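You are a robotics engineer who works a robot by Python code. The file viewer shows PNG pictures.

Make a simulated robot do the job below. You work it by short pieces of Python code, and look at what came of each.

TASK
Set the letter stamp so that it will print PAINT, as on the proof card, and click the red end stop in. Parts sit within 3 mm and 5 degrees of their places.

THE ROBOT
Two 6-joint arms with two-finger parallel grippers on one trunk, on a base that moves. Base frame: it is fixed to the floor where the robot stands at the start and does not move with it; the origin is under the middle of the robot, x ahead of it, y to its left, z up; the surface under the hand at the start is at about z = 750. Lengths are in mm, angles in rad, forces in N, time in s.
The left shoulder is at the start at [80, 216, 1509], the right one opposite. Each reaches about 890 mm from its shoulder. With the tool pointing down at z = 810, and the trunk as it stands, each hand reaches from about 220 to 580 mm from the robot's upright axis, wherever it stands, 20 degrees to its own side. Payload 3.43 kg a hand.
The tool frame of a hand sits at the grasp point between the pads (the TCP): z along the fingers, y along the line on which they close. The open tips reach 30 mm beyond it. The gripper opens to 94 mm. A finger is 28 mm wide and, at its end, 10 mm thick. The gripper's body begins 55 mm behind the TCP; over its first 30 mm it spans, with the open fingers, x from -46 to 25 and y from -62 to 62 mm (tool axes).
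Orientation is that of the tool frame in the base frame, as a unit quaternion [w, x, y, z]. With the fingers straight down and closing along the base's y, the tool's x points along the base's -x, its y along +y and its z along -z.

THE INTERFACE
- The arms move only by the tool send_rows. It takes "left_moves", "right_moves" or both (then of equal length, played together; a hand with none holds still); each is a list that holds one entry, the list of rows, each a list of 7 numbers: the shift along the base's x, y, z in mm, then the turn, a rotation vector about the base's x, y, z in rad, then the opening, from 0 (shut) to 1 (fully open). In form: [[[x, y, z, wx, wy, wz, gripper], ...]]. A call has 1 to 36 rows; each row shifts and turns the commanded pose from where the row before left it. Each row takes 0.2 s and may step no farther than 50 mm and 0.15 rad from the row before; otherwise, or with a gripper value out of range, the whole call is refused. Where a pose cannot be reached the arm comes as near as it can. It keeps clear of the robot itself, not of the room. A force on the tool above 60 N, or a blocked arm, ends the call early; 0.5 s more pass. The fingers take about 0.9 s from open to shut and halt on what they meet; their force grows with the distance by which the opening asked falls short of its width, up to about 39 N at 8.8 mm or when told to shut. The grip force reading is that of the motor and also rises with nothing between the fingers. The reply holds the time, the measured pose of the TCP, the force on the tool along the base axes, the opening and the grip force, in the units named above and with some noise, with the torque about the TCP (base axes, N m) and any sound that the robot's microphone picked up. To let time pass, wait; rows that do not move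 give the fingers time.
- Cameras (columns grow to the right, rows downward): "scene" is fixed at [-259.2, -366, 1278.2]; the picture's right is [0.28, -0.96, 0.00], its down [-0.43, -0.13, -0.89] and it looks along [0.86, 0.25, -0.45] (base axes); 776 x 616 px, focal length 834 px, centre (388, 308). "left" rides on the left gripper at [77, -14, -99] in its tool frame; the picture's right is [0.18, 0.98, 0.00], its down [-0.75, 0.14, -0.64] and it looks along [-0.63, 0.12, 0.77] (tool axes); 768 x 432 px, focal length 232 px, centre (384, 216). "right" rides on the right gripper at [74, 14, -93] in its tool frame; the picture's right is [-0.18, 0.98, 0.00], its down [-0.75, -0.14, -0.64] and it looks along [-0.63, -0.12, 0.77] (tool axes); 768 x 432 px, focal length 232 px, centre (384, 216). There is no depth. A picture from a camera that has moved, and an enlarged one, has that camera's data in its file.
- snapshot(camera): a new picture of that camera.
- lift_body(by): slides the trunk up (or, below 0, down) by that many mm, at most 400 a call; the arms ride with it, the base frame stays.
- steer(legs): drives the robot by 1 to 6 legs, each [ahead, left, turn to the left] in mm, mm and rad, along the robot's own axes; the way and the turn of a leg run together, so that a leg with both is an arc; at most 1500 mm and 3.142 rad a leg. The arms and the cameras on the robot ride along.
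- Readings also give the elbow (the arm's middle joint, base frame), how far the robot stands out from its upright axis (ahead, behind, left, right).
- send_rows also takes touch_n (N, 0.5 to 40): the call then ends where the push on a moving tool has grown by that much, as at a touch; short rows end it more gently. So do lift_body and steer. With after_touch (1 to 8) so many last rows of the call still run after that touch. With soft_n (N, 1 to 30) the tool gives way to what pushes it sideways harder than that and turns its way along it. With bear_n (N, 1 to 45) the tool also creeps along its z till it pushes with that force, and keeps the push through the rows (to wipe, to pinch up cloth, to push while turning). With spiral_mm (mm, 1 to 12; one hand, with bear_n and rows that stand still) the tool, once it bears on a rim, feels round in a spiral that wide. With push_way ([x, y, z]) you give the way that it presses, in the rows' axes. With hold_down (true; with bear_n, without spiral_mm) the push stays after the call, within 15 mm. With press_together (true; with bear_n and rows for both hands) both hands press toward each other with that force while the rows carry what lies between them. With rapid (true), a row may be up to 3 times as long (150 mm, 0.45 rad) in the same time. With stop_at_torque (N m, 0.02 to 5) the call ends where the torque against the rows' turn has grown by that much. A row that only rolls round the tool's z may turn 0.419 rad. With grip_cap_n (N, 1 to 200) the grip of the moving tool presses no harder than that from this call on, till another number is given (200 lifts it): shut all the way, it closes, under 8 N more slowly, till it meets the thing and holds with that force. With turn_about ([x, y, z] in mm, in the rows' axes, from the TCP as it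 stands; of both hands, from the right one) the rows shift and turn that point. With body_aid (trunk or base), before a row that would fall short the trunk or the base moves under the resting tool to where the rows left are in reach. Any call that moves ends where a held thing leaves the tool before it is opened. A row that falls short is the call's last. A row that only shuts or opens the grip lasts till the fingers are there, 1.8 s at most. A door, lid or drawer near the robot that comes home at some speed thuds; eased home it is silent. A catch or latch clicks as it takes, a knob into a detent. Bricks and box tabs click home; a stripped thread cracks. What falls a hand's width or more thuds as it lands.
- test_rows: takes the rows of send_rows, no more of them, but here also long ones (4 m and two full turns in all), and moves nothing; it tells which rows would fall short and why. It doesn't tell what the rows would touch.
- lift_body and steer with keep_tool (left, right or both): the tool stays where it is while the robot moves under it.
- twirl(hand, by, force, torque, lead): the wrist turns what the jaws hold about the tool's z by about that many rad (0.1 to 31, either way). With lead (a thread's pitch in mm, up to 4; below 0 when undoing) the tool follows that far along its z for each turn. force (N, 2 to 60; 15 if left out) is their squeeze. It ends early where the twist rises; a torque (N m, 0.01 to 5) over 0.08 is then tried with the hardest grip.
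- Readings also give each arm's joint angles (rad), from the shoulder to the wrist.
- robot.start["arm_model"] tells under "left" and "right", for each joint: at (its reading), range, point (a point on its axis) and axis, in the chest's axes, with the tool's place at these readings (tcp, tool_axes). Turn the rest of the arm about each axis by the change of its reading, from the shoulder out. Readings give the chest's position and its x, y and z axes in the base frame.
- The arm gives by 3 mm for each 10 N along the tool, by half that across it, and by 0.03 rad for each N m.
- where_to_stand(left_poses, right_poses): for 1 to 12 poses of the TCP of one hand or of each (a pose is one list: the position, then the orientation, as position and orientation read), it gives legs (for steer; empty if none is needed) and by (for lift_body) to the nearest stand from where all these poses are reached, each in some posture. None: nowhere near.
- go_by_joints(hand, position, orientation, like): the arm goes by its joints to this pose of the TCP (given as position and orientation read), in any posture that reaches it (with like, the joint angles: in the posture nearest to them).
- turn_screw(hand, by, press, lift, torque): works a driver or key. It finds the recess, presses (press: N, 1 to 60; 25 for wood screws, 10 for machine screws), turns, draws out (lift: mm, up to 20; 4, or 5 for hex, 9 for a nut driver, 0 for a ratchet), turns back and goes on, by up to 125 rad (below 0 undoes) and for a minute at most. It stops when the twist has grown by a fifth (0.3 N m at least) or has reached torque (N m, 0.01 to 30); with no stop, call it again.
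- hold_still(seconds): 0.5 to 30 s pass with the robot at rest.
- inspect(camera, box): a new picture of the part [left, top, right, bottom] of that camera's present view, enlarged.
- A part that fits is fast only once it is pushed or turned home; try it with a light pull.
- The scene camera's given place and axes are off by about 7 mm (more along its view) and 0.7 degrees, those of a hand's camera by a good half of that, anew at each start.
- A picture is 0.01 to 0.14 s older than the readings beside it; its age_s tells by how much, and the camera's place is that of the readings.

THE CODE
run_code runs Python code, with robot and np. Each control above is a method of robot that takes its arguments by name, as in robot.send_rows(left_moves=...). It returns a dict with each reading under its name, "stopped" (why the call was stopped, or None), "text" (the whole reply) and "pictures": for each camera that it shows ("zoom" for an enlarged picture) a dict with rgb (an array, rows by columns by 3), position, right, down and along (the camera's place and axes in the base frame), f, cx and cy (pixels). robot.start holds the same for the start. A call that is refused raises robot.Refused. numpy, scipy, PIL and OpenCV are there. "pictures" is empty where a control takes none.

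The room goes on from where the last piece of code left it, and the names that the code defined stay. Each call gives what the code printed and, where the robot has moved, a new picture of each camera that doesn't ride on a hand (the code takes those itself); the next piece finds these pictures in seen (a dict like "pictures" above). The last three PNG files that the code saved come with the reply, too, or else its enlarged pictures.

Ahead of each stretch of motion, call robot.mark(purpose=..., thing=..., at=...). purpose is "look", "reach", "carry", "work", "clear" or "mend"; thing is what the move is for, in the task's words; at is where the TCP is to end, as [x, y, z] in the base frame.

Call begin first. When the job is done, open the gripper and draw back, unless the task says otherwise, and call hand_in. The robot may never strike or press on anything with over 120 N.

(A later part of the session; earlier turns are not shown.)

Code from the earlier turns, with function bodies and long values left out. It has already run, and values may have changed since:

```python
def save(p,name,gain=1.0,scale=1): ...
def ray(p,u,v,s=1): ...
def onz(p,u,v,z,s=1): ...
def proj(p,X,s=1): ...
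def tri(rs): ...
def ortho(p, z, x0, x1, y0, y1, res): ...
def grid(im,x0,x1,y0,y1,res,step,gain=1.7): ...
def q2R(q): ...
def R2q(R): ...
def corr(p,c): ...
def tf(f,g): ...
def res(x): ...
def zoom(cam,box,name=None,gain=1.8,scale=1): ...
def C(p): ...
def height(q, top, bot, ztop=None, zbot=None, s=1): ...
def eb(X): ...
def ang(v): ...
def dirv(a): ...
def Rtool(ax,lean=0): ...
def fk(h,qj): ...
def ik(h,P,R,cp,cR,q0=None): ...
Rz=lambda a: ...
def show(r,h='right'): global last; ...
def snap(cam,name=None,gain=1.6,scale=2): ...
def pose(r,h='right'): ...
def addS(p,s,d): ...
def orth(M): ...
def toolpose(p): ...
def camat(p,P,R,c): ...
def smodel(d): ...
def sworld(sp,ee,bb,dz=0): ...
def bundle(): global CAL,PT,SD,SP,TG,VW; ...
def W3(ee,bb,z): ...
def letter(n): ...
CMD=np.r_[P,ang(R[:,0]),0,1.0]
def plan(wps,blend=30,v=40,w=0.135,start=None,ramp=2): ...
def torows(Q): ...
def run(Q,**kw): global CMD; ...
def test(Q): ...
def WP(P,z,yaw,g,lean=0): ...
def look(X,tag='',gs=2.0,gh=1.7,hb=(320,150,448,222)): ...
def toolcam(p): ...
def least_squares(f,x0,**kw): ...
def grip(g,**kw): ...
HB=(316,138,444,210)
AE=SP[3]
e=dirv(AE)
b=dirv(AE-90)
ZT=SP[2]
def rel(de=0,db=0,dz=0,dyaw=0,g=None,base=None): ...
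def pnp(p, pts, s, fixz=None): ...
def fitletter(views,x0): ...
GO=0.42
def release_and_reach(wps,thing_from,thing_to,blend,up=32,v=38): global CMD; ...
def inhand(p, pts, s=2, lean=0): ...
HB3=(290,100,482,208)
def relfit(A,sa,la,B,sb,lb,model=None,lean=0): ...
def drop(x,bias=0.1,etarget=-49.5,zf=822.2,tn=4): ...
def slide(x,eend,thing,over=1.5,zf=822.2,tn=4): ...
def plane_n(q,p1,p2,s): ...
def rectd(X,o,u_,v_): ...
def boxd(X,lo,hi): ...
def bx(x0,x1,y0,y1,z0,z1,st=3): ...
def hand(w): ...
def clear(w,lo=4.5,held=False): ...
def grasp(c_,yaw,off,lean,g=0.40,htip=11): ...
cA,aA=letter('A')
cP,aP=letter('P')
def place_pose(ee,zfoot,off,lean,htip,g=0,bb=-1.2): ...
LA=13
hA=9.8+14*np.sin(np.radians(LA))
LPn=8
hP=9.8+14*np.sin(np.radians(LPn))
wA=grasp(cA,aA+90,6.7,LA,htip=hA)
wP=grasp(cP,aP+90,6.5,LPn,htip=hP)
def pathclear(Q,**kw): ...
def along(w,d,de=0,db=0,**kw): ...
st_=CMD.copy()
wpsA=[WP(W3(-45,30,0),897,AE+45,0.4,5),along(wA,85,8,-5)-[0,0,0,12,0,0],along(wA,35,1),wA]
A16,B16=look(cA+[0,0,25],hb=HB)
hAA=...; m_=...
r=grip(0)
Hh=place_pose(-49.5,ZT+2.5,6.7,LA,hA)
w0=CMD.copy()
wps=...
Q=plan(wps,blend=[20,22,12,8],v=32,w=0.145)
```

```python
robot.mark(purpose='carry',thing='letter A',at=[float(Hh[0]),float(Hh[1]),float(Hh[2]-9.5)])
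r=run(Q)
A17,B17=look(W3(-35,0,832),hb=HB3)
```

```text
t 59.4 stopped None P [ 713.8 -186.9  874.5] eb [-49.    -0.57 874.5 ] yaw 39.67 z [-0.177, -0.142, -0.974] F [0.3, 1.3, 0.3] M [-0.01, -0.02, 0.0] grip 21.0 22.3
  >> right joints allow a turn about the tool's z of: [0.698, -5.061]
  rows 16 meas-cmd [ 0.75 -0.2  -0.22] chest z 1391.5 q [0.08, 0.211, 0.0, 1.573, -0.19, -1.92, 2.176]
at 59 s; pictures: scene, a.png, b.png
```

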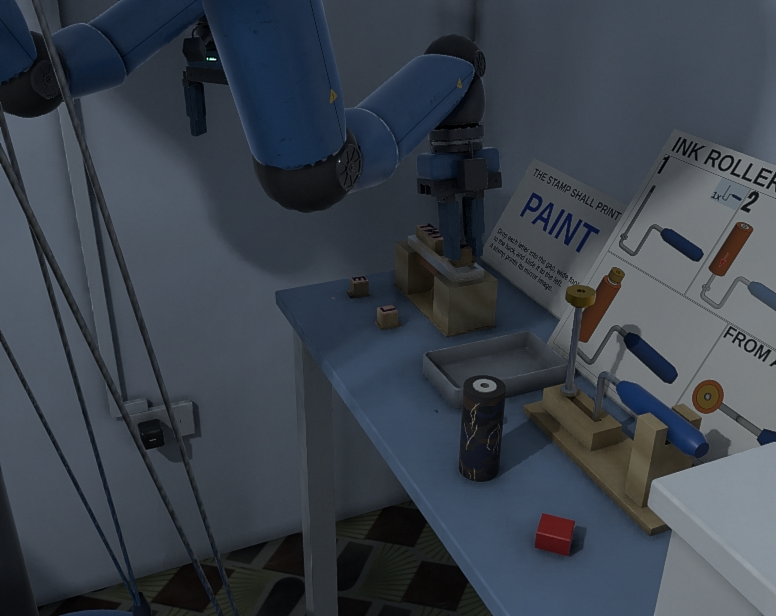

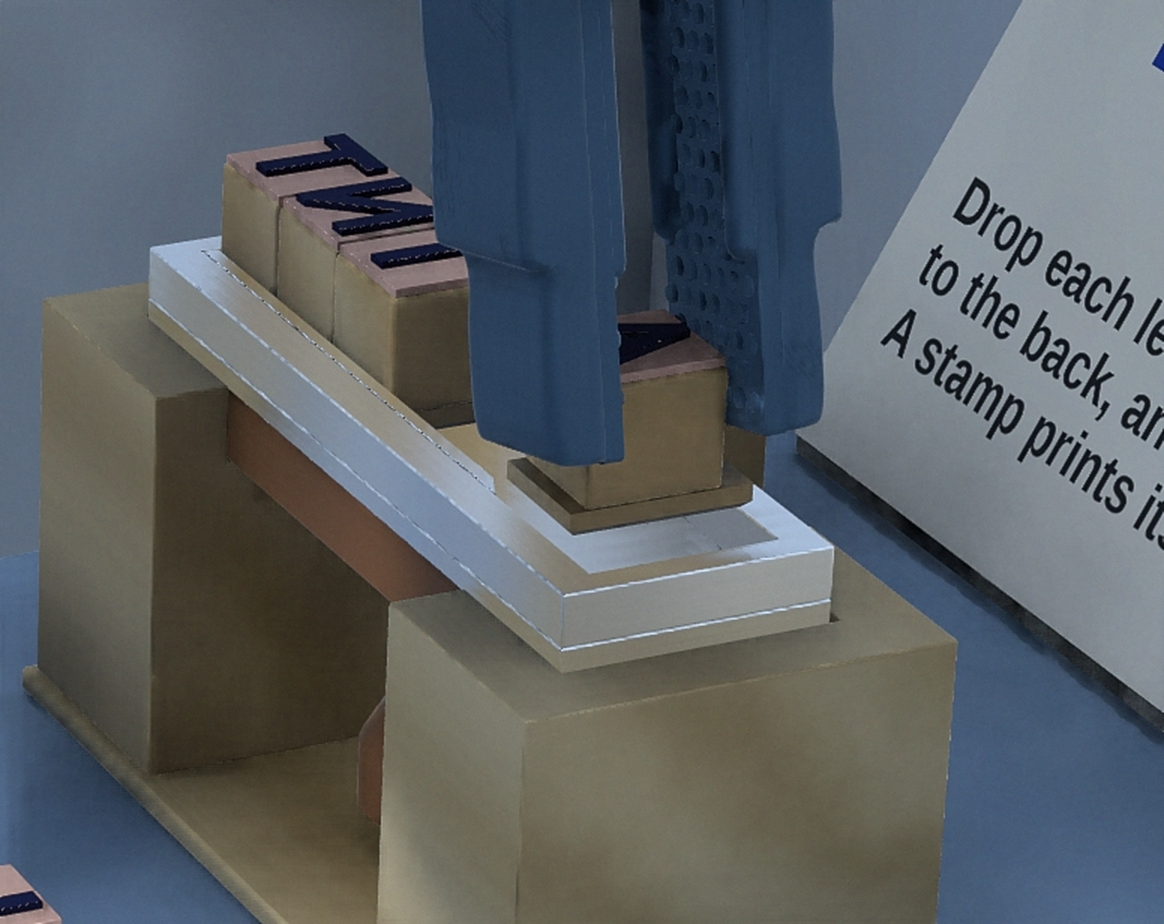

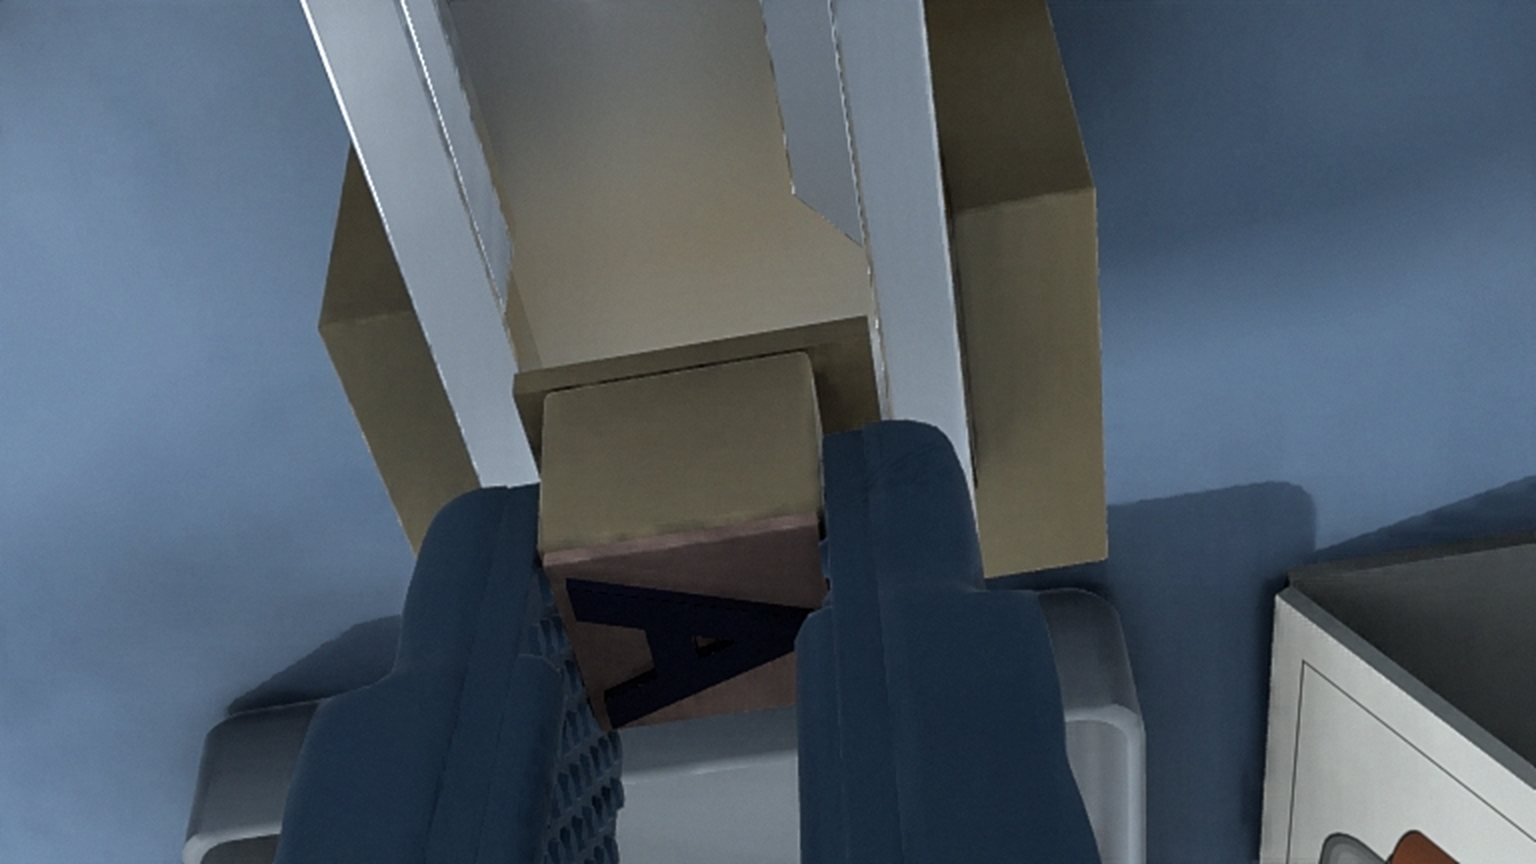

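```python
SA={'fn':(564,594),'bn':(833,547),'ff':(150,247),'gfn':(587,573),'gbn':(777,539)}
x17=relfit(A17,SA,{'ga':(573,534),'gb':(751,501),'fa':(573,515),'fb':(753,482),'gd':(507,479),'b':(725,356)},
 B17,[('lbr',(864,247)),('lbt',(794,194)),('lfr',(504,307)),(15.2,(831,5)),(15.2,(888,415)),(-15.2,(403,5)),(21.85,(924,5)),(21.85,(971,480)),(-21.85,(302,5)),(-21.85,(478,480))],{'gc':(867,315),'gd':(514,375),'fc':(869,335),'fd':(513,396),'d':(545,566),'c':(816,521)})
assert abs(x17[1]+1.3)<1.2
r=drop(x17,bias=0.0,etarget=-49.3,zf=823.2)
if not r['stopped']:
    r=slide([-49.2,-1.2,823.2],-5.4,'letter A',over=1.2,zf=823.2,tn=5)
A18,B18=look(W3(-35,0,832),hb=HB3)
```

```text
part e,b,z,yaw [-48.45  -1.37 833.59   0.15] tool [-49.27  -1.27 875.3   39.94] stamp shift [ 0.24  0.15 -0.06] maxres 2.0
t 61.0 stopped None P [ 714.3 -187.6  864.5] eb [-49.06   0.29 864.5 ] yaw 39.90 z [-0.173, -0.145, -0.974] F [0.9, -1.7, 1.6] M [-0.05, 0.0, 0.02] grip 21.0 22.2
  >> right joints allow a turn about the tool's z of: [0.698, -5.061]
  rows 6 meas-cmd [ 1.86 -0.3   0.18] chest z 1391.5 q [0.082, 0.204, 0.0, 1.548, -0.19, -1.887, 2.178]
t 63.7 stopped None P [ 747.5 -158.8  865.6] eb [ -5.12  -0.66 865.6 ] yaw 39.90 z [-0.173, -0.145, -0.974] F [0.0, -1.3, -0.2] M [-0.03, 0.03, 0.0] grip 21.0 22.6
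  >> right joints allow a turn about the tool's z of: [0.698, -5.236]
  rows 12 meas-cmd [ 0.34 -0.13  1.28] chest z 1391.5 q [0.005, 0.286, 0.0, 1.433, -0.178, -1.871, 2.264]
at 64 s; pictures: scene, a.png, b.png
```

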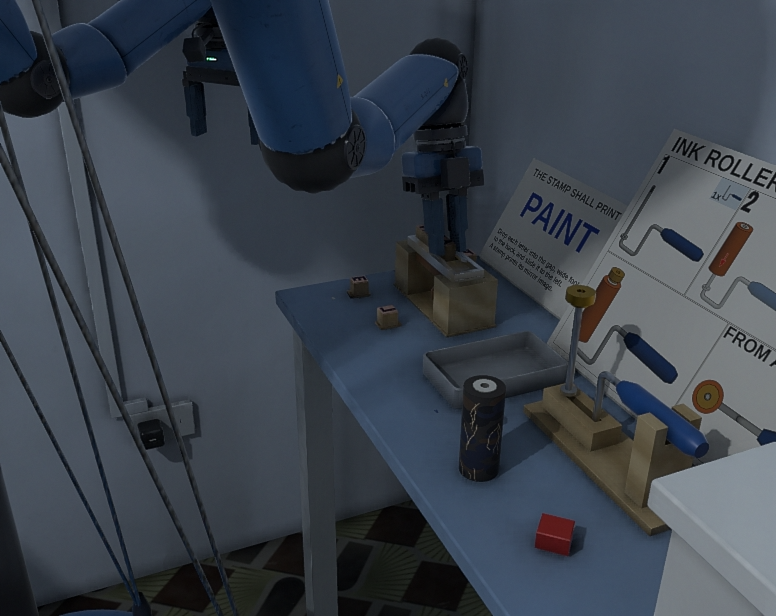

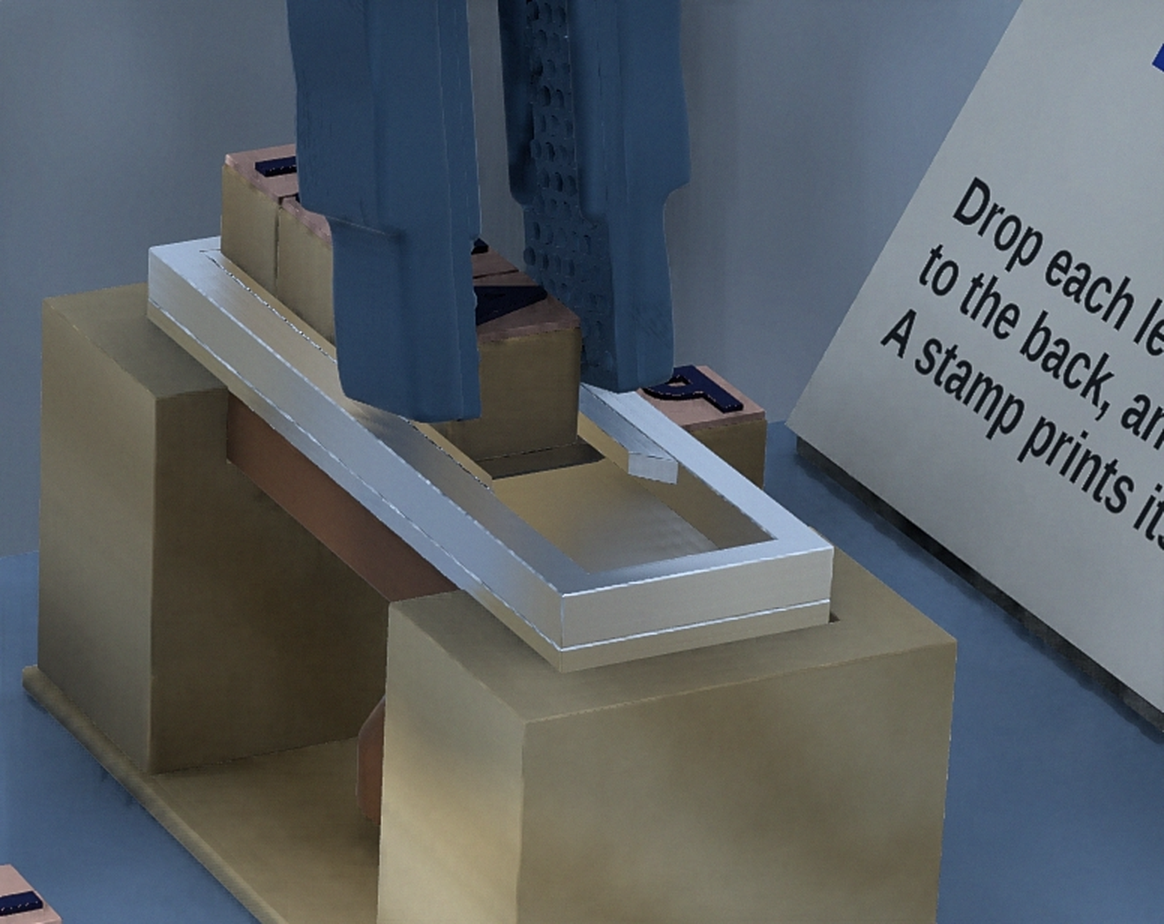

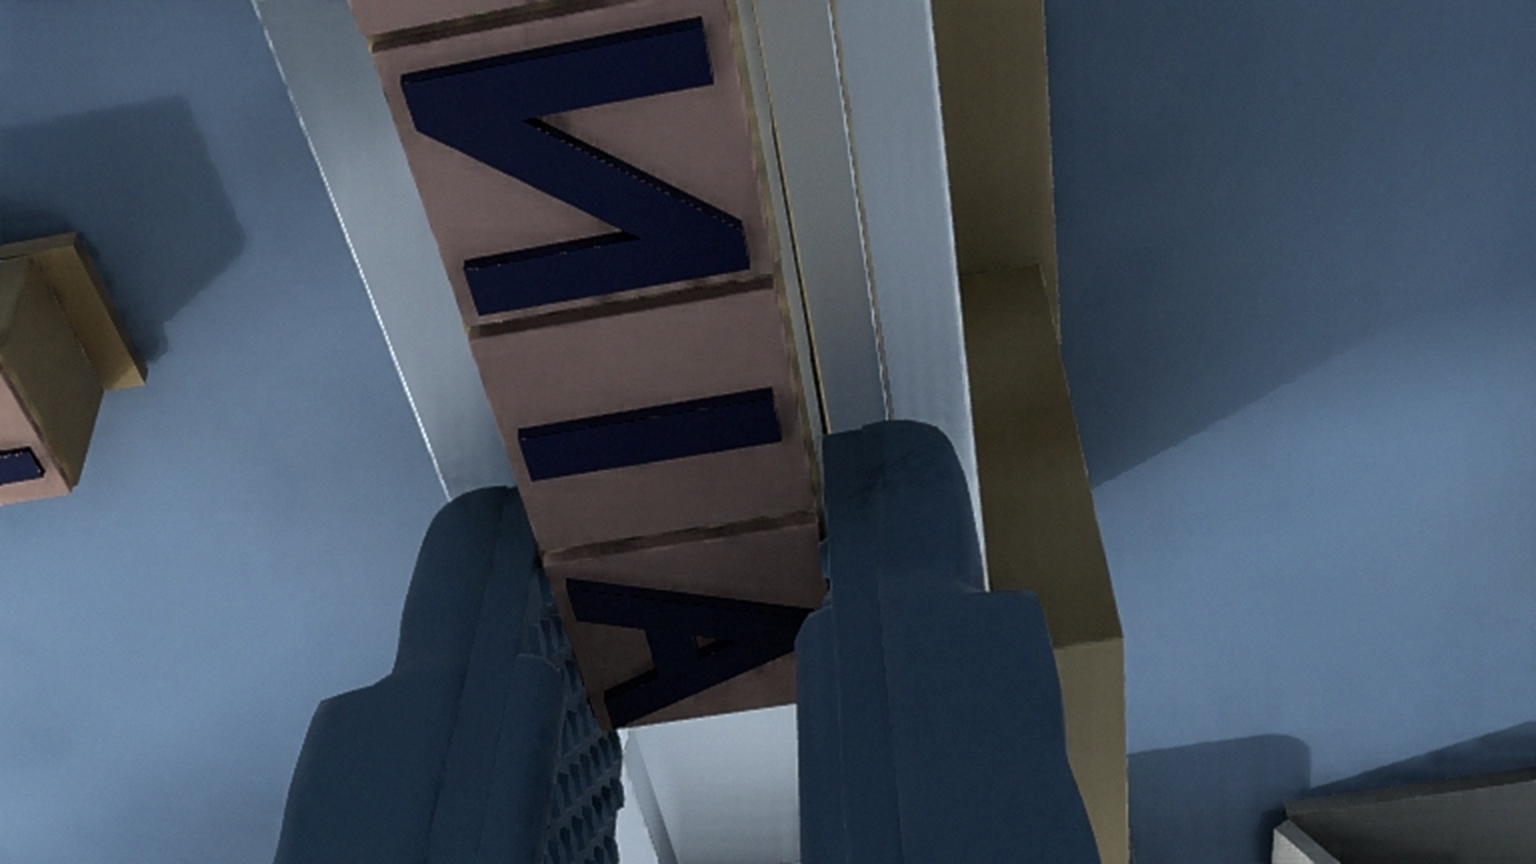

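```python
LPn=10; hP=9.8+14*np.sin(np.radians(LPn)); wP=grasp(cP,aP+90,6.5,LPn,htip=hP)
CMD[:3]+=[0.5,-0.1,0.3]
st_=CMD.copy(); st_[5]=GO
wpsP=[WP(W3(45,42,0),897,AE+45,0.4,11),along(wP,92)-[0,0,0,10,0,0],along(wP,35),wP]
Q=plan([rel(dz=32,base=st_)]+wpsP,blend=[12,25,25,15],start=st_,w=0.145,v=32,ramp=2); pathclear(Q,lo=-15.5)
t_=robot.test_rows(right_moves=[torows(Q)])['text']; print(t_)
assert 'every row' in t_ and min(min(clear(w,lo=-15.5).values()) for w in Q[2:])>6
robot.mark(purpose='clear',thing='letter A',at=[float(x) for x in CMD[:3]])
grip(GO)
robot.mark(purpose='reach',thing='letter P',at=[float(x) for x in wP[:3]])
r=run(Q)
A19,B19=look(cP+[0,0,10],hb=HB)
```

```text
big [151, 152, 155, 159, 162, 166, 170, 175, 179, 183, 185, 185, 185, 186, 187, 189, 191, 194, 197, 201, 205, 210, 212, 214, 212, 211, 209, 207, 206, 206, 206, 205]
small [123, 125, 129, 133, 132, 129, 125, 122, 118, 115, 111, 108, 105, 102, 98, 95, 92, 89, 86, 83, 79, 76, 72, 68, 60, 52, 43, 34, 28, 22, 18, 15]
stand [18, 23, 32, 41, 43, 45, 45, 45, 45, 45, 45, 45, 45, 45, 44, 43, 42, 41, 40, 38, 37, 37, 35, 35, 32, 34, 35, 36, 37, 37, 35, 32]
stamp [7, 12, 21, 30, 32, 34, 34, 34, 34, 34, 34, 34, 34, 34, 33, 32, 31, 31, 31, 32, 34, 37, 39, 42, 44, 47, 48, 49, 46, 41, 40, 39]
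letters [8, 8, 8, 14, 14, 16, 16, 16, 16, 16, 16, 16, 16, 16, 16, 17, 19, 23, 27, 31, 36, 41, 46, 50, 53, 56, 55, 49, 47, 43, 39, 37]
tray [139, 141, 146, 152, 155, 158, 160, 162, 165, 167, 170, 173, 176, 179, 182, 186, 190, 194, 199, 204, 210, 216, 220, 224, 223, 222, 220, 217, 215, 211, 210, 208]
every row is in reach
t 64.3 stopped None P [ 748.4 -157.1  865. ] eb [ -3.34  -1.4  865.  ] yaw 39.90 z [-0.175, -0.146, -0.974] F [1.2, -0.3, -0.1] M [0.0, 0.0, 0.03] grip 39.0 0.0
  >> right joints allow a turn about the tool's z of: [0.698, -5.236]
  rows 1 meas-cmd [0.74 1.67 0.38] chest z 1391.5 q [0.003, 0.288, 0.0, 1.431, -0.178, -1.871, 2.264]
t 68.0 stopped None P [ 888.1 -165.2  792.3] eb [ 98.98  94.06 792.3 ] yaw 130.01 z [0.11, -0.132, -0.985] F [0.1, -0.2, -0.9] M [0.02, -0.02, -0.03] grip 39.0 0.2
  >> right joints allow a turn about the tool's z of: [2.094, -3.665]
  rows 16 meas-cmd [ 0.66 -0.13  0.02] chest z 1391.5 q [-0.002, 0.646, 0.0, 0.623, -0.129, -1.145, 0.78]
at 68 s; pictures: scene, a.png, b.png
```

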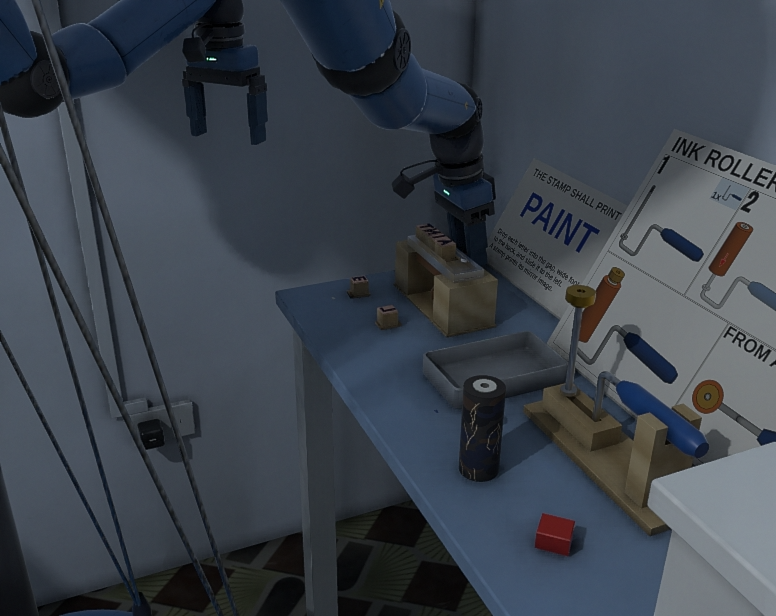

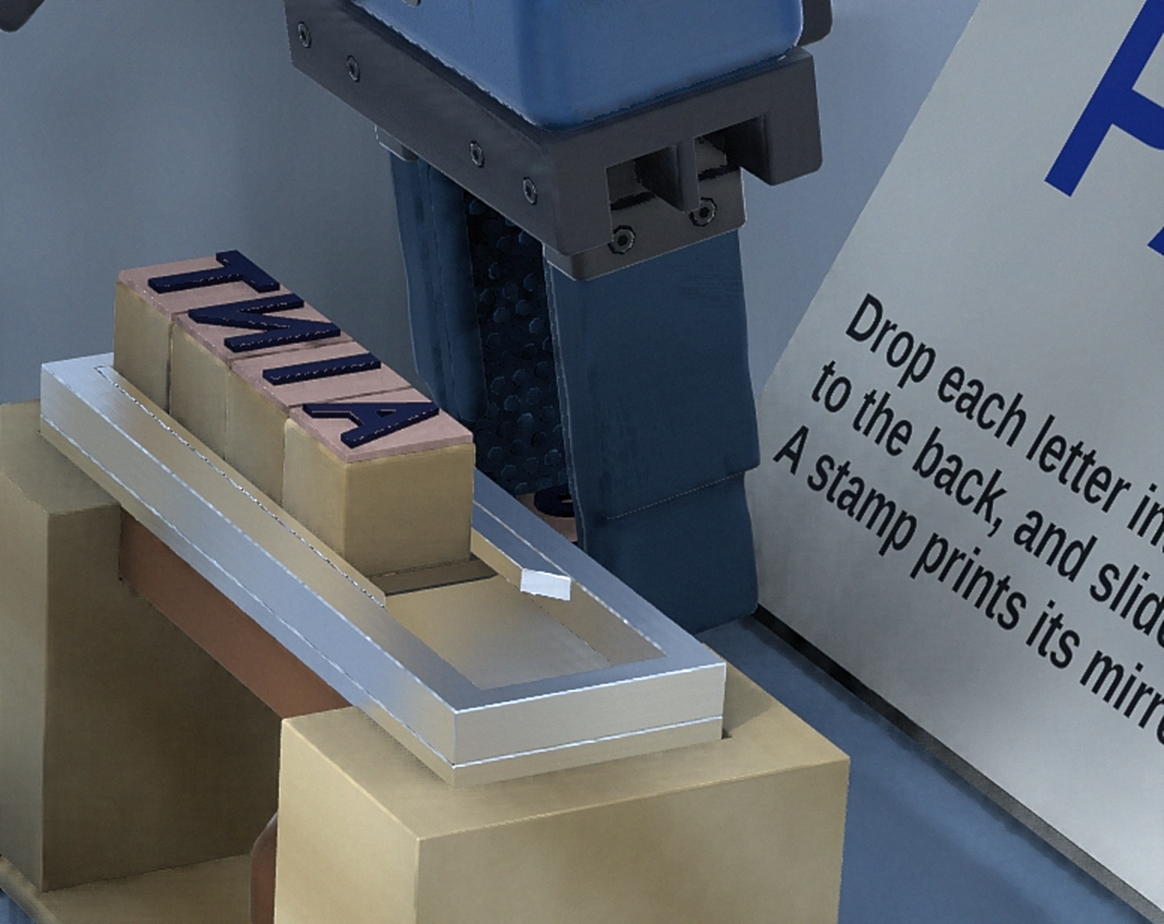

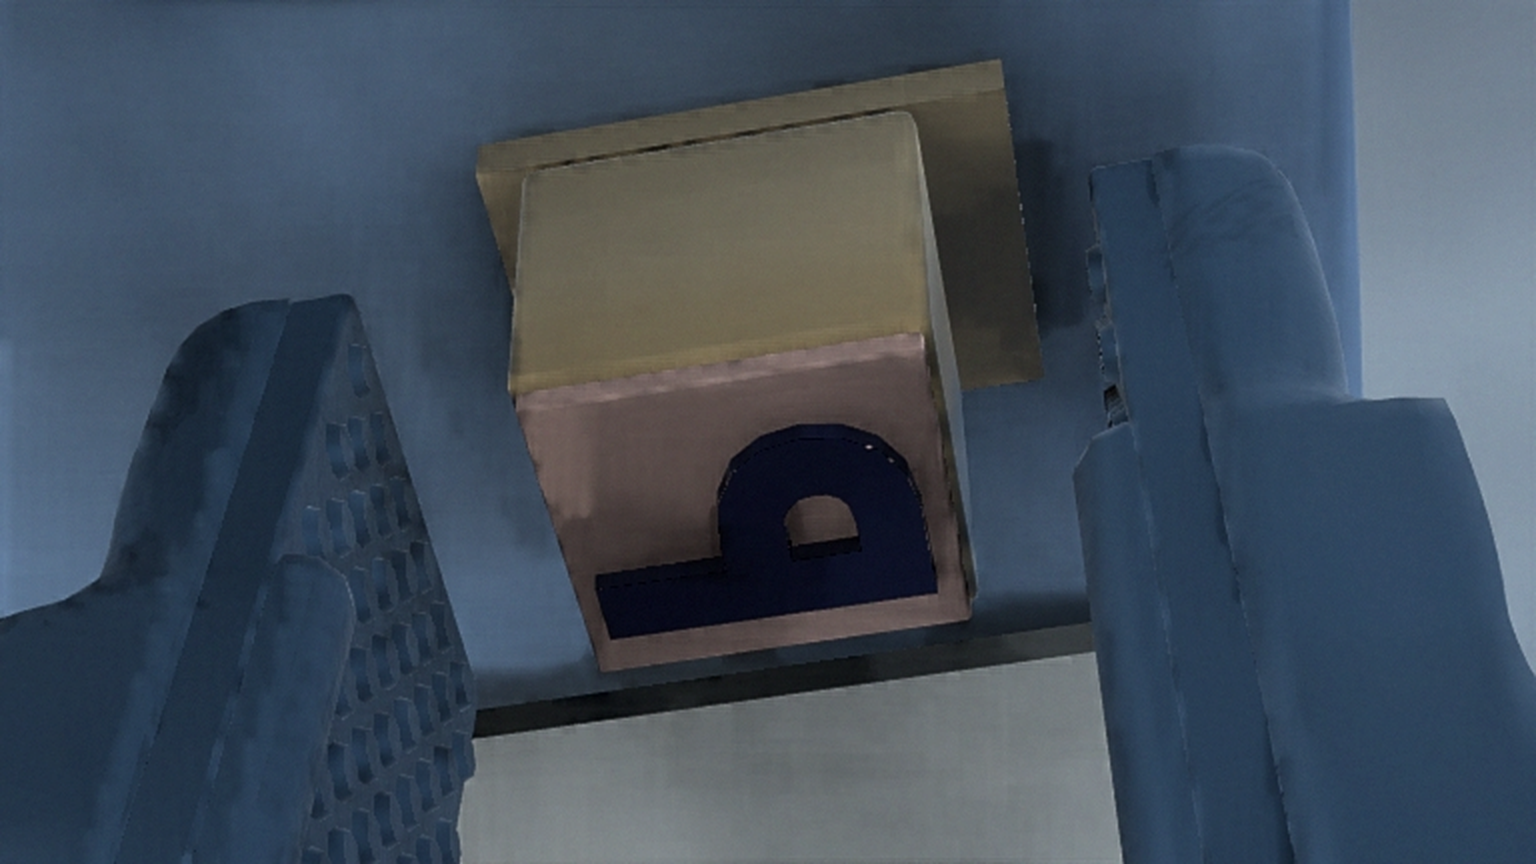

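```python
hPP,m_=inhand(B19,{'gc':(1001,59),'gd':(479,147),'fc':(1004,88),'fd':(476,176),'fb':(1042,379),'c':(923,347),'d':(518,416),'a':(603,670),'b':(969,618)},lean=LPn); print(hPP,m_)
r=grip(0); assert 19<r['right_grip_width']<23
CMD[:3]+=[0.3,0,0]
Hh=WP(W3(-49.5-hPP[0],-1.25,0),ZT+2.3-hPP[2],AE,0,LPn); w0=CMD.copy()
wps=[along(w0,80),WP(W3(-20,52,0),893,AE+25,0,LPn),Hh+[0,0,15,0,0,0],Hh]
Q=plan(wps,blend=[45,25,10],v=32,w=0.145); pathclear(Q,held=True,lo=-15.5)
t_=robot.test_rows(right_moves=[torows(Q)])['text']; print(t_)
assert 'every row' in t_ and min(min(clear(w,lo=-15.5,held=True).values()) for w in Q[:-1])>8
robot.mark(purpose='carry',thing='letter P',at=[float(Hh[0]),float(Hh[1]),float(Hh[2]-9.5)])
r=run(Q)
A20,B20=look(W3(-35,0,832),hb=HB3)
```

```text
[ -0.27   0.19 -41.91  -0.32] 3.1
t 69.4 stopped None P [ 888.  -164.9  792.5] eb [ 99.09  93.77 792.5 ] yaw 130.02 z [0.108, -0.132, -0.985] F [0.1, -0.7, 0.6] M [0.01, 0.01, -0.02] grip 21.2 22.1
  >> right joints allow a turn about the tool's z of: [2.094, -3.665]
  rows 1 meas-cmd [0.56 0.17 0.22] chest z 1391.5 q [-0.002, 0.648, 0.0, 0.623, -0.129, -1.147, 0.78]
big [206, 206, 207, 208, 207, 207, 202, 198, 194, 190, 186, 181, 174, 168, 162, 157, 152, 147, 143, 140, 138, 134, 130, 128, 127, 127, 127, 127, 125, 124]
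small [18, 22, 28, 35, 45, 55, 61, 66, 69, 72, 73, 75, 76, 78, 80, 82, 84, 86, 89, 92, 97, 102, 108, 115, 123, 130, 134, 138, 136, 134]
stand [35, 37, 37, 37, 34, 31, 27, 25, 24, 24, 23, 23, 23, 24, 25, 26, 27, 28, 29, 30, 31, 31, 31, 31, 30, 30, 27, 24, 19, 14]
stamp [40, 42, 47, 50, 49, 47, 42, 38, 35, 32, 30, 29, 27, 25, 24, 23, 23, 23, 22, 22, 21, 20, 20, 20, 19, 19, 16, 13, 8, 3]
letters [40, 43, 48, 50, 56, 56, 53, 50, 47, 44, 41, 39, 37, 34, 32, 30, 28, 26, 24, 22, 17, 13, 8, 8, 11, 14, 17, 20, 20, 20]
tray [210, 212, 216, 220, 225, 225, 220, 215, 208, 201, 194, 187, 180, 173, 166, 160, 155, 149, 144, 140, 135, 131, 127, 123, 120, 116, 113, 109, 106, 103]
every row is in reach
t 72.9 stopped None P [ 713.5 -185.9  874.5] eb [-48.59  -1.53 874.5 ] yaw 39.70 z [-0.135, -0.106, -0.985] F [0.3, 0.7, -0.1] M [-0.03, 0.06, -0.01] grip 20.8 22.3
  >> right joints allow a turn about the tool's z of: [0.698, -5.061]
  rows 15 meas-cmd [0.32 0.62 0.25] chest z 1391.5 q [0.103, 0.188, 0.0, 1.604, -0.143, -1.894, 2.169]
at 73 s; pictures: scene, a.png, b.png
```

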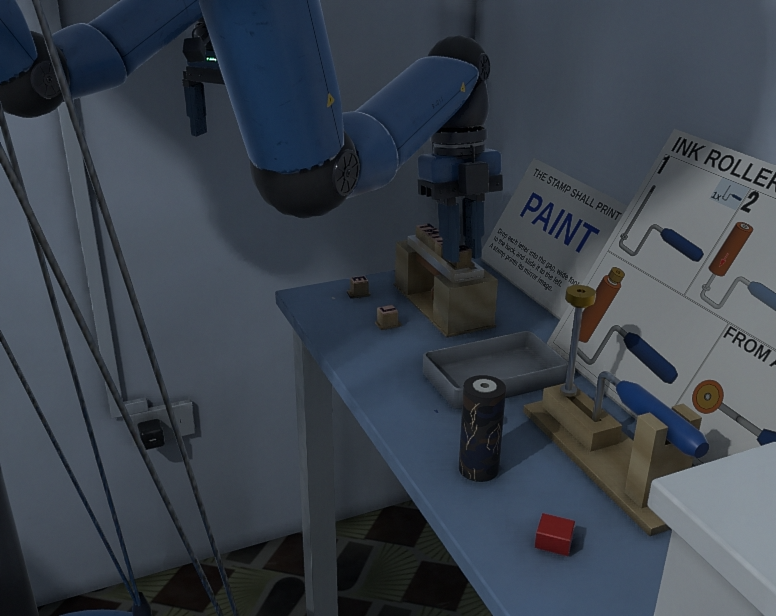

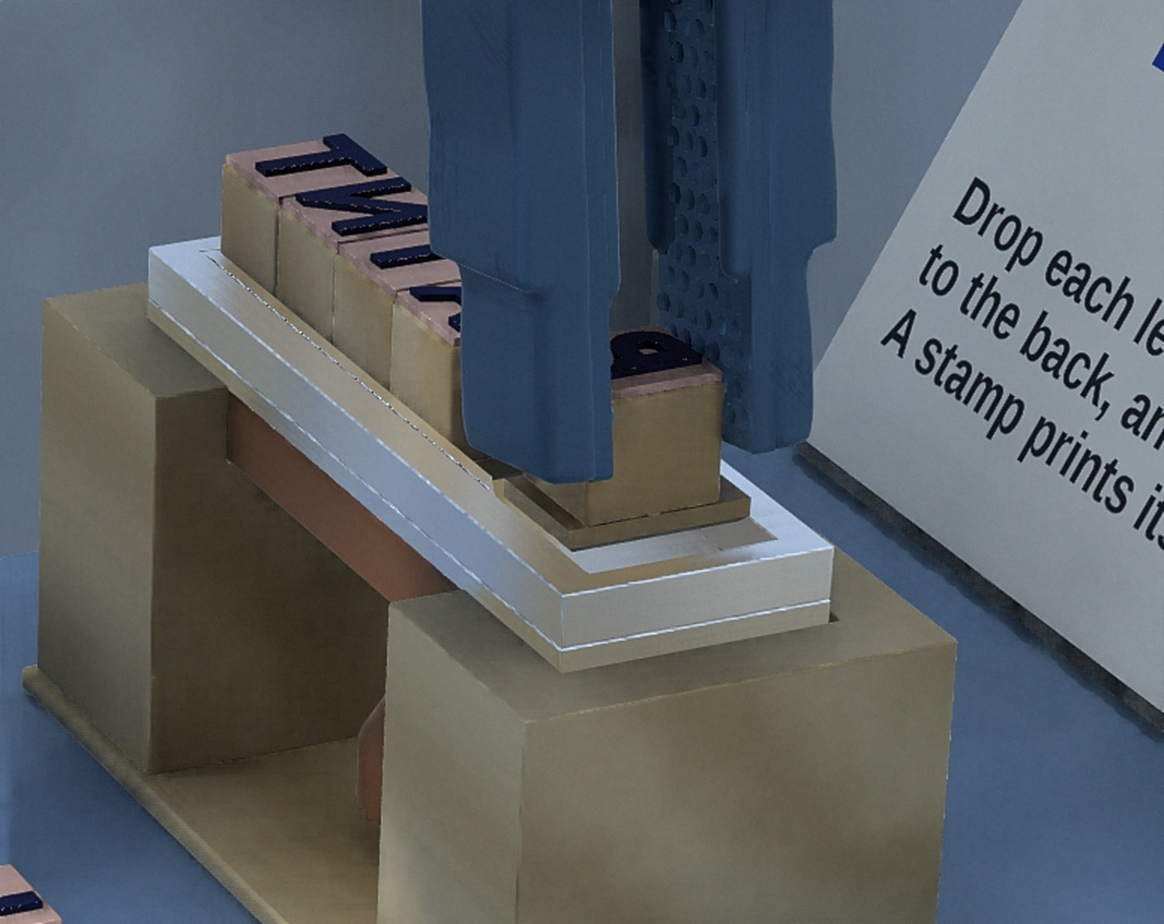

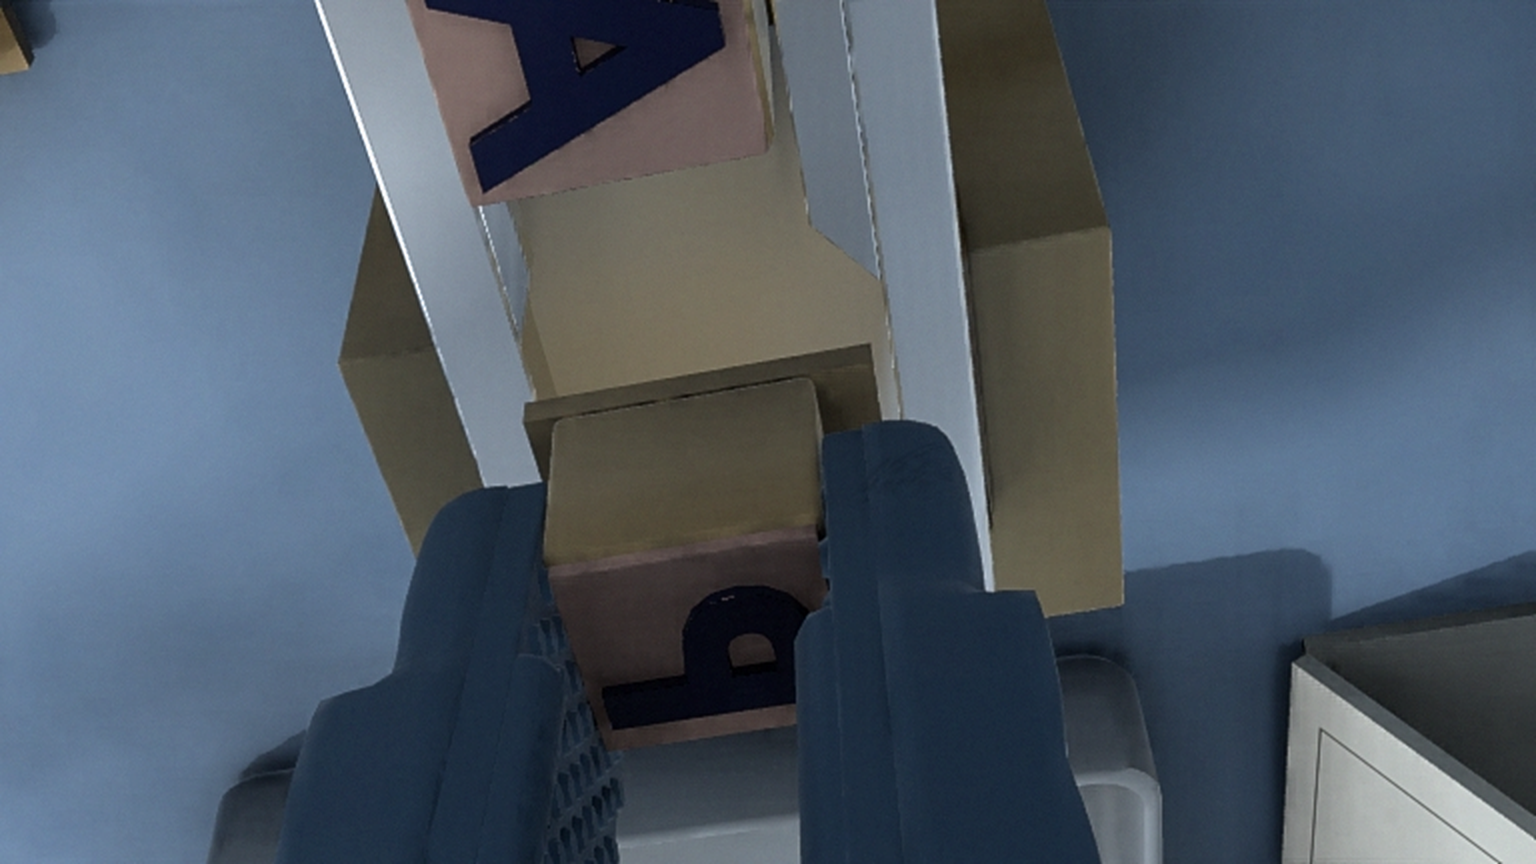

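```python
SA={'fn':(563,594),'bn':(833,547),'ff':(149,247),'gfn':(587,573),'gbn':(777,539)}
x20=relfit(A20,SA,{'ga':(571,550),'gb':(750,517),'fa':(571,531),'fb':(751,498),'b':(722,373)},
 B20,[('lbr',(880,280)),('lbt',(810,226)),('lfr',(521,341)),(15.2,(842,5)),(15.2,(902,415)),(-15.2,(480,210)),(21.85,(935,5)),(21.85,(994,560)),(-21.85,(316,5)),(-21.85,(483,480))],{'gc':(871,344),'gd':(525,404),'fc':(873,363),'fd':(524,423),'d':(550,578),'c':(820,532)})
assert abs(x20[1]+1.3)<1.5
r=drop(x20,bias=0.05,etarget=-49.0,zf=823.2)
if not r['stopped']:
    r=slide([-49.0,-1.2,823.2],-25.4,'letter P',over=1.5,zf=823.2,tn=5)
A21,B21=look(W3(-35,0,832),hb=HB3)
```

```text
part e,b,z,yaw [-49.46  -2.26 831.53   0.38] tool [-49.39  -2.24 873.38  39.6 ] stamp shift [0.1  0.09 0.02] maxres 2.1
t 74.4 stopped None P [ 713.8 -187.2  865.7] eb [-49.19  -0.33 865.7 ] yaw 39.70 z [-0.135, -0.106, -0.985] F [0.2, 0.5, -0.4] M [-0.01, 0.03, 0.03] grip 20.8 23.0
  >> right joints allow a turn about the tool's z of: [0.698, -5.061]
  rows 6 meas-cmd [-0.38 -0.19 -0.22] chest z 1391.5 q [0.105, 0.188, 0.0, 1.58, -0.141, -1.871, 2.169]
t 75.7 stopped stopped in row 4 (right hand): the force on the tool changed by as much as was asked; the commanded pose now lies on the row's line, as far along as the tool got P [ 716.8 -182.7  866.5] eb [-44.01  -1.88 866.5 ] yaw 39.56 z [-0.137, -0.115, -0.984] F [0.3, -2.7, 0.4] M [-0.08, 0.03, -0.03] grip 20.8 22.5
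  >> right joints allow a turn about the tool's z of: [0.698, -5.061]
  >> stopped in row 4 (right hand): the force on the tool changed by as much as was asked; the commanded pose now lies on the row's line, as far along as the tool got
  rows 8 meas-cmd [-16.79 -11.61   0.58] chest z 1391.5 q [0.091, 0.195, 0.0, 1.569, -0.15, -1.869, 2.185]
at 76 s; pictures: scene, a.png, b.png
```

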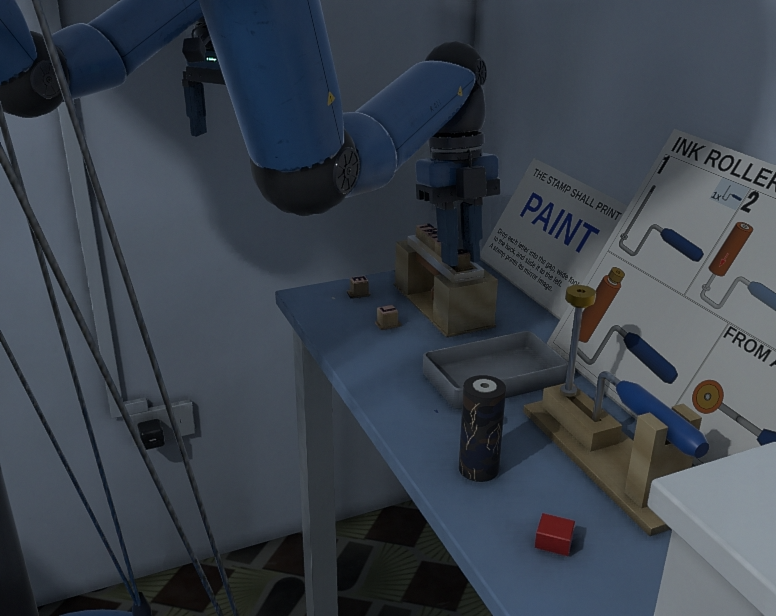

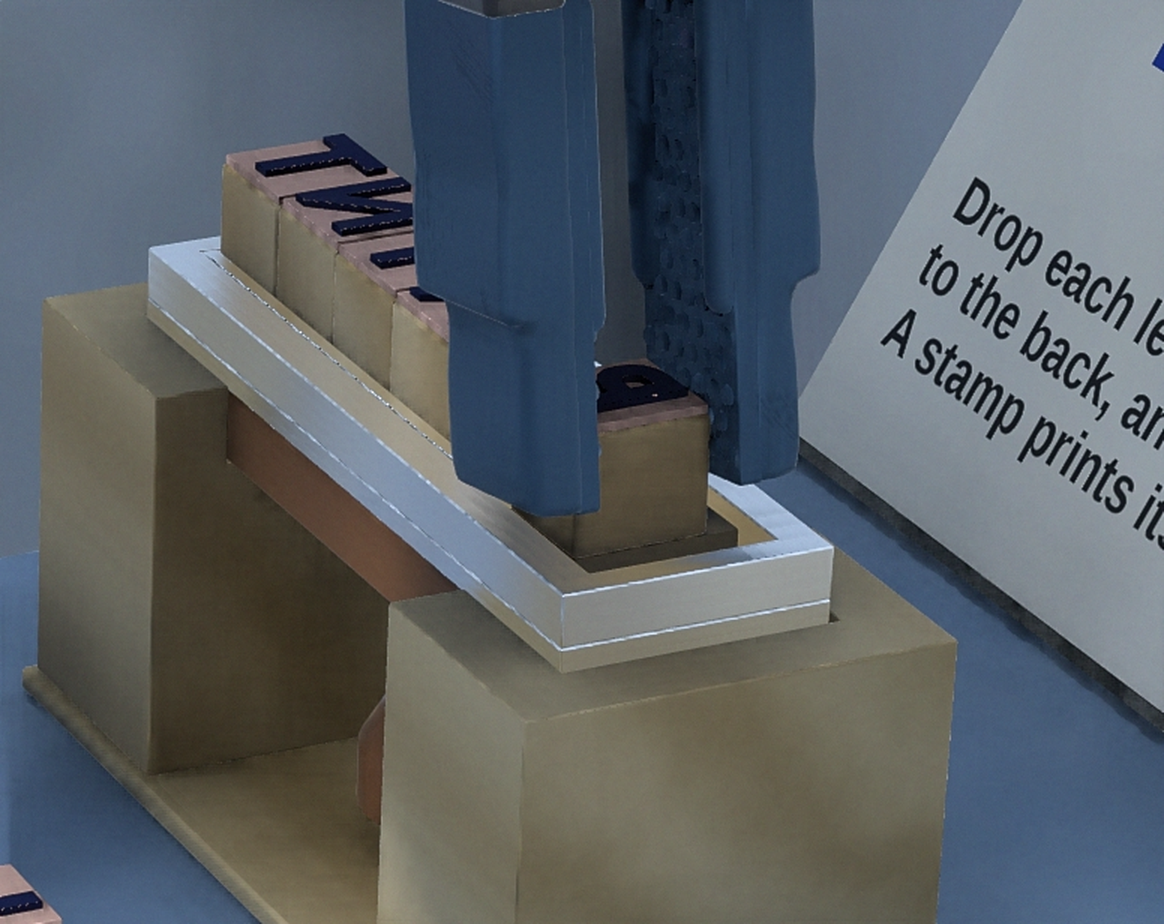

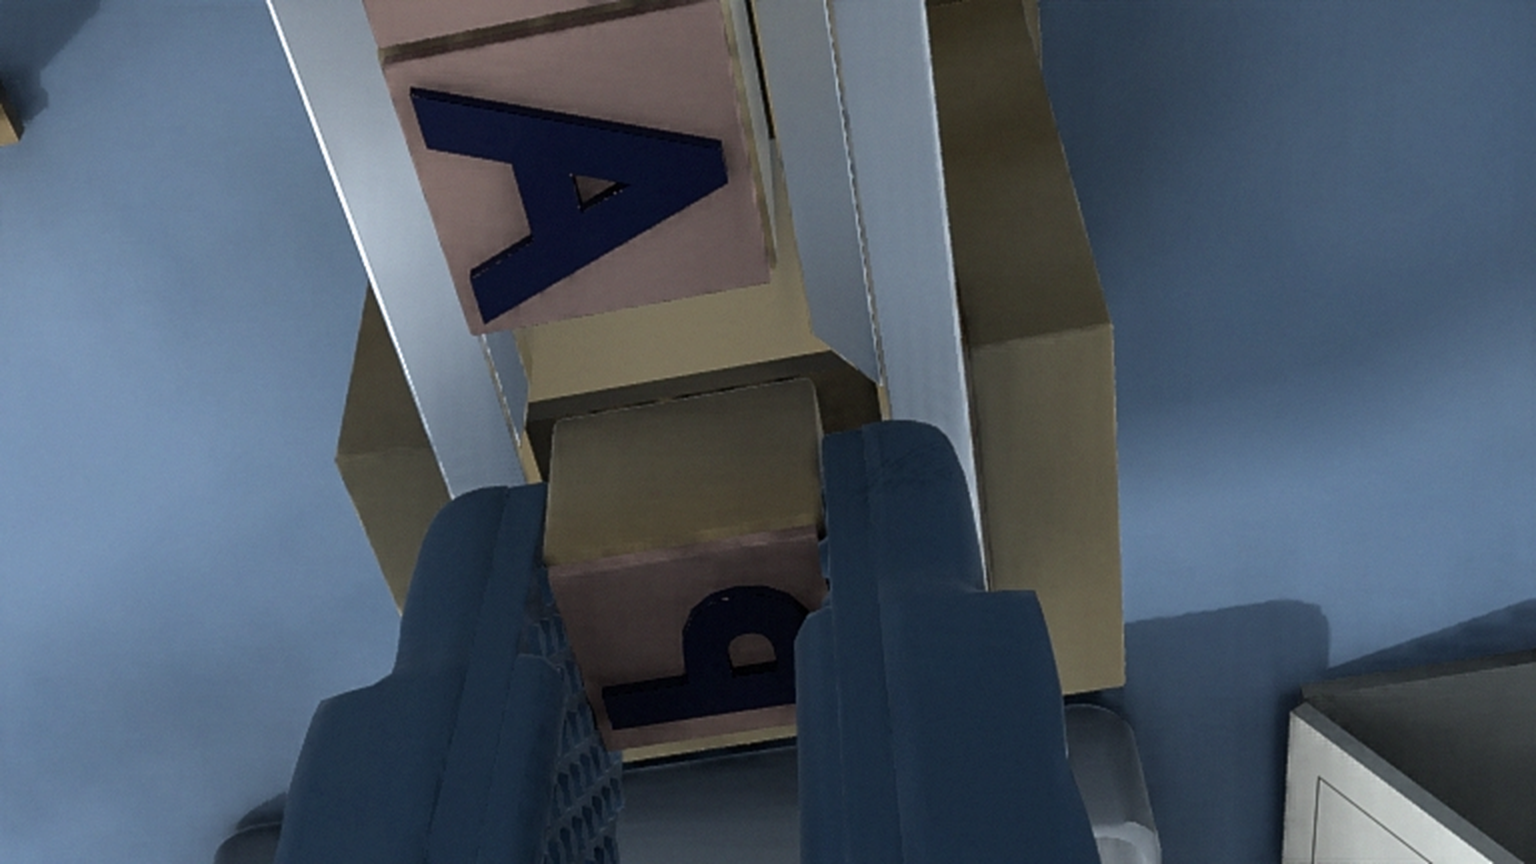

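```python
x21=relfit(A21,SA,{'fb':(738,530),'b':(708,405)},B21,[('lbr',(884,388)),('lbt',(812,335)),('lfr',(522,448)),(15.2,(826,5)),(-15.2,(484,340)),(21.85,(925,5)),(21.85,(988,570)),(-21.85,(267,5)),(-21.85,(451,498))],{'d':(550,578),'c':(820,532)})
```

```text
part e,b,z,yaw [-44.    -1.21 823.99   0.51] tool [-44.25  -1.55 865.57  39.42] stamp shift [-0.08 -0.01  0.1 ] maxres 1.6
at 76 s; pictures: none, as the robot has not moved
```

```python
d=-25.4-x21[0]
Q=np.array([CMD,rel(-0.4,0,-1.0)]+[rel(s_,0,-1.0) for s_ in (0.5,3,7,11.5,15.5,d-0.7,d+1.5)])
r=run(Q,touch_n=6)
if r['stopped']: CMD[:3]+=e*((np.array(r['right_position'])-CMD[:3])@e)
A22,B22=look(W3(-35,0,832),hb=HB3)
A23=zoom('scene',[500,490,610,580],'c.png',1.8,1.5)
```

```text
t 77.2 stopped stopped in row 5 (right hand): the force on the tool changed by as much as was asked; the commanded pose now lies on the row's line, as far along as the tool got P [ 719.7 -181.7  865.6] eb [-41.14  -0.8  865.6 ] yaw 39.56 z [-0.134, -0.112, -0.985] F [-0.6, -0.8, -0.7] M [0.02, 0.03, 0.01] grip 20.8 22.6
  >> right joints allow a turn about the tool's z of: [0.698, -5.061]
  >> stopped in row 5 (right hand): the force on the tool changed by as much as was asked; the commanded pose now lies on the row's line, as far along as the tool got
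  rows 8 meas-cmd [-13.71 -10.46   0.68] chest z 1390.2 q [0.089, 0.199, 0.0, 1.562, -0.147, -1.866, 2.187]
at 77 s; pictures: scene, a.png, b.png, c.png
```

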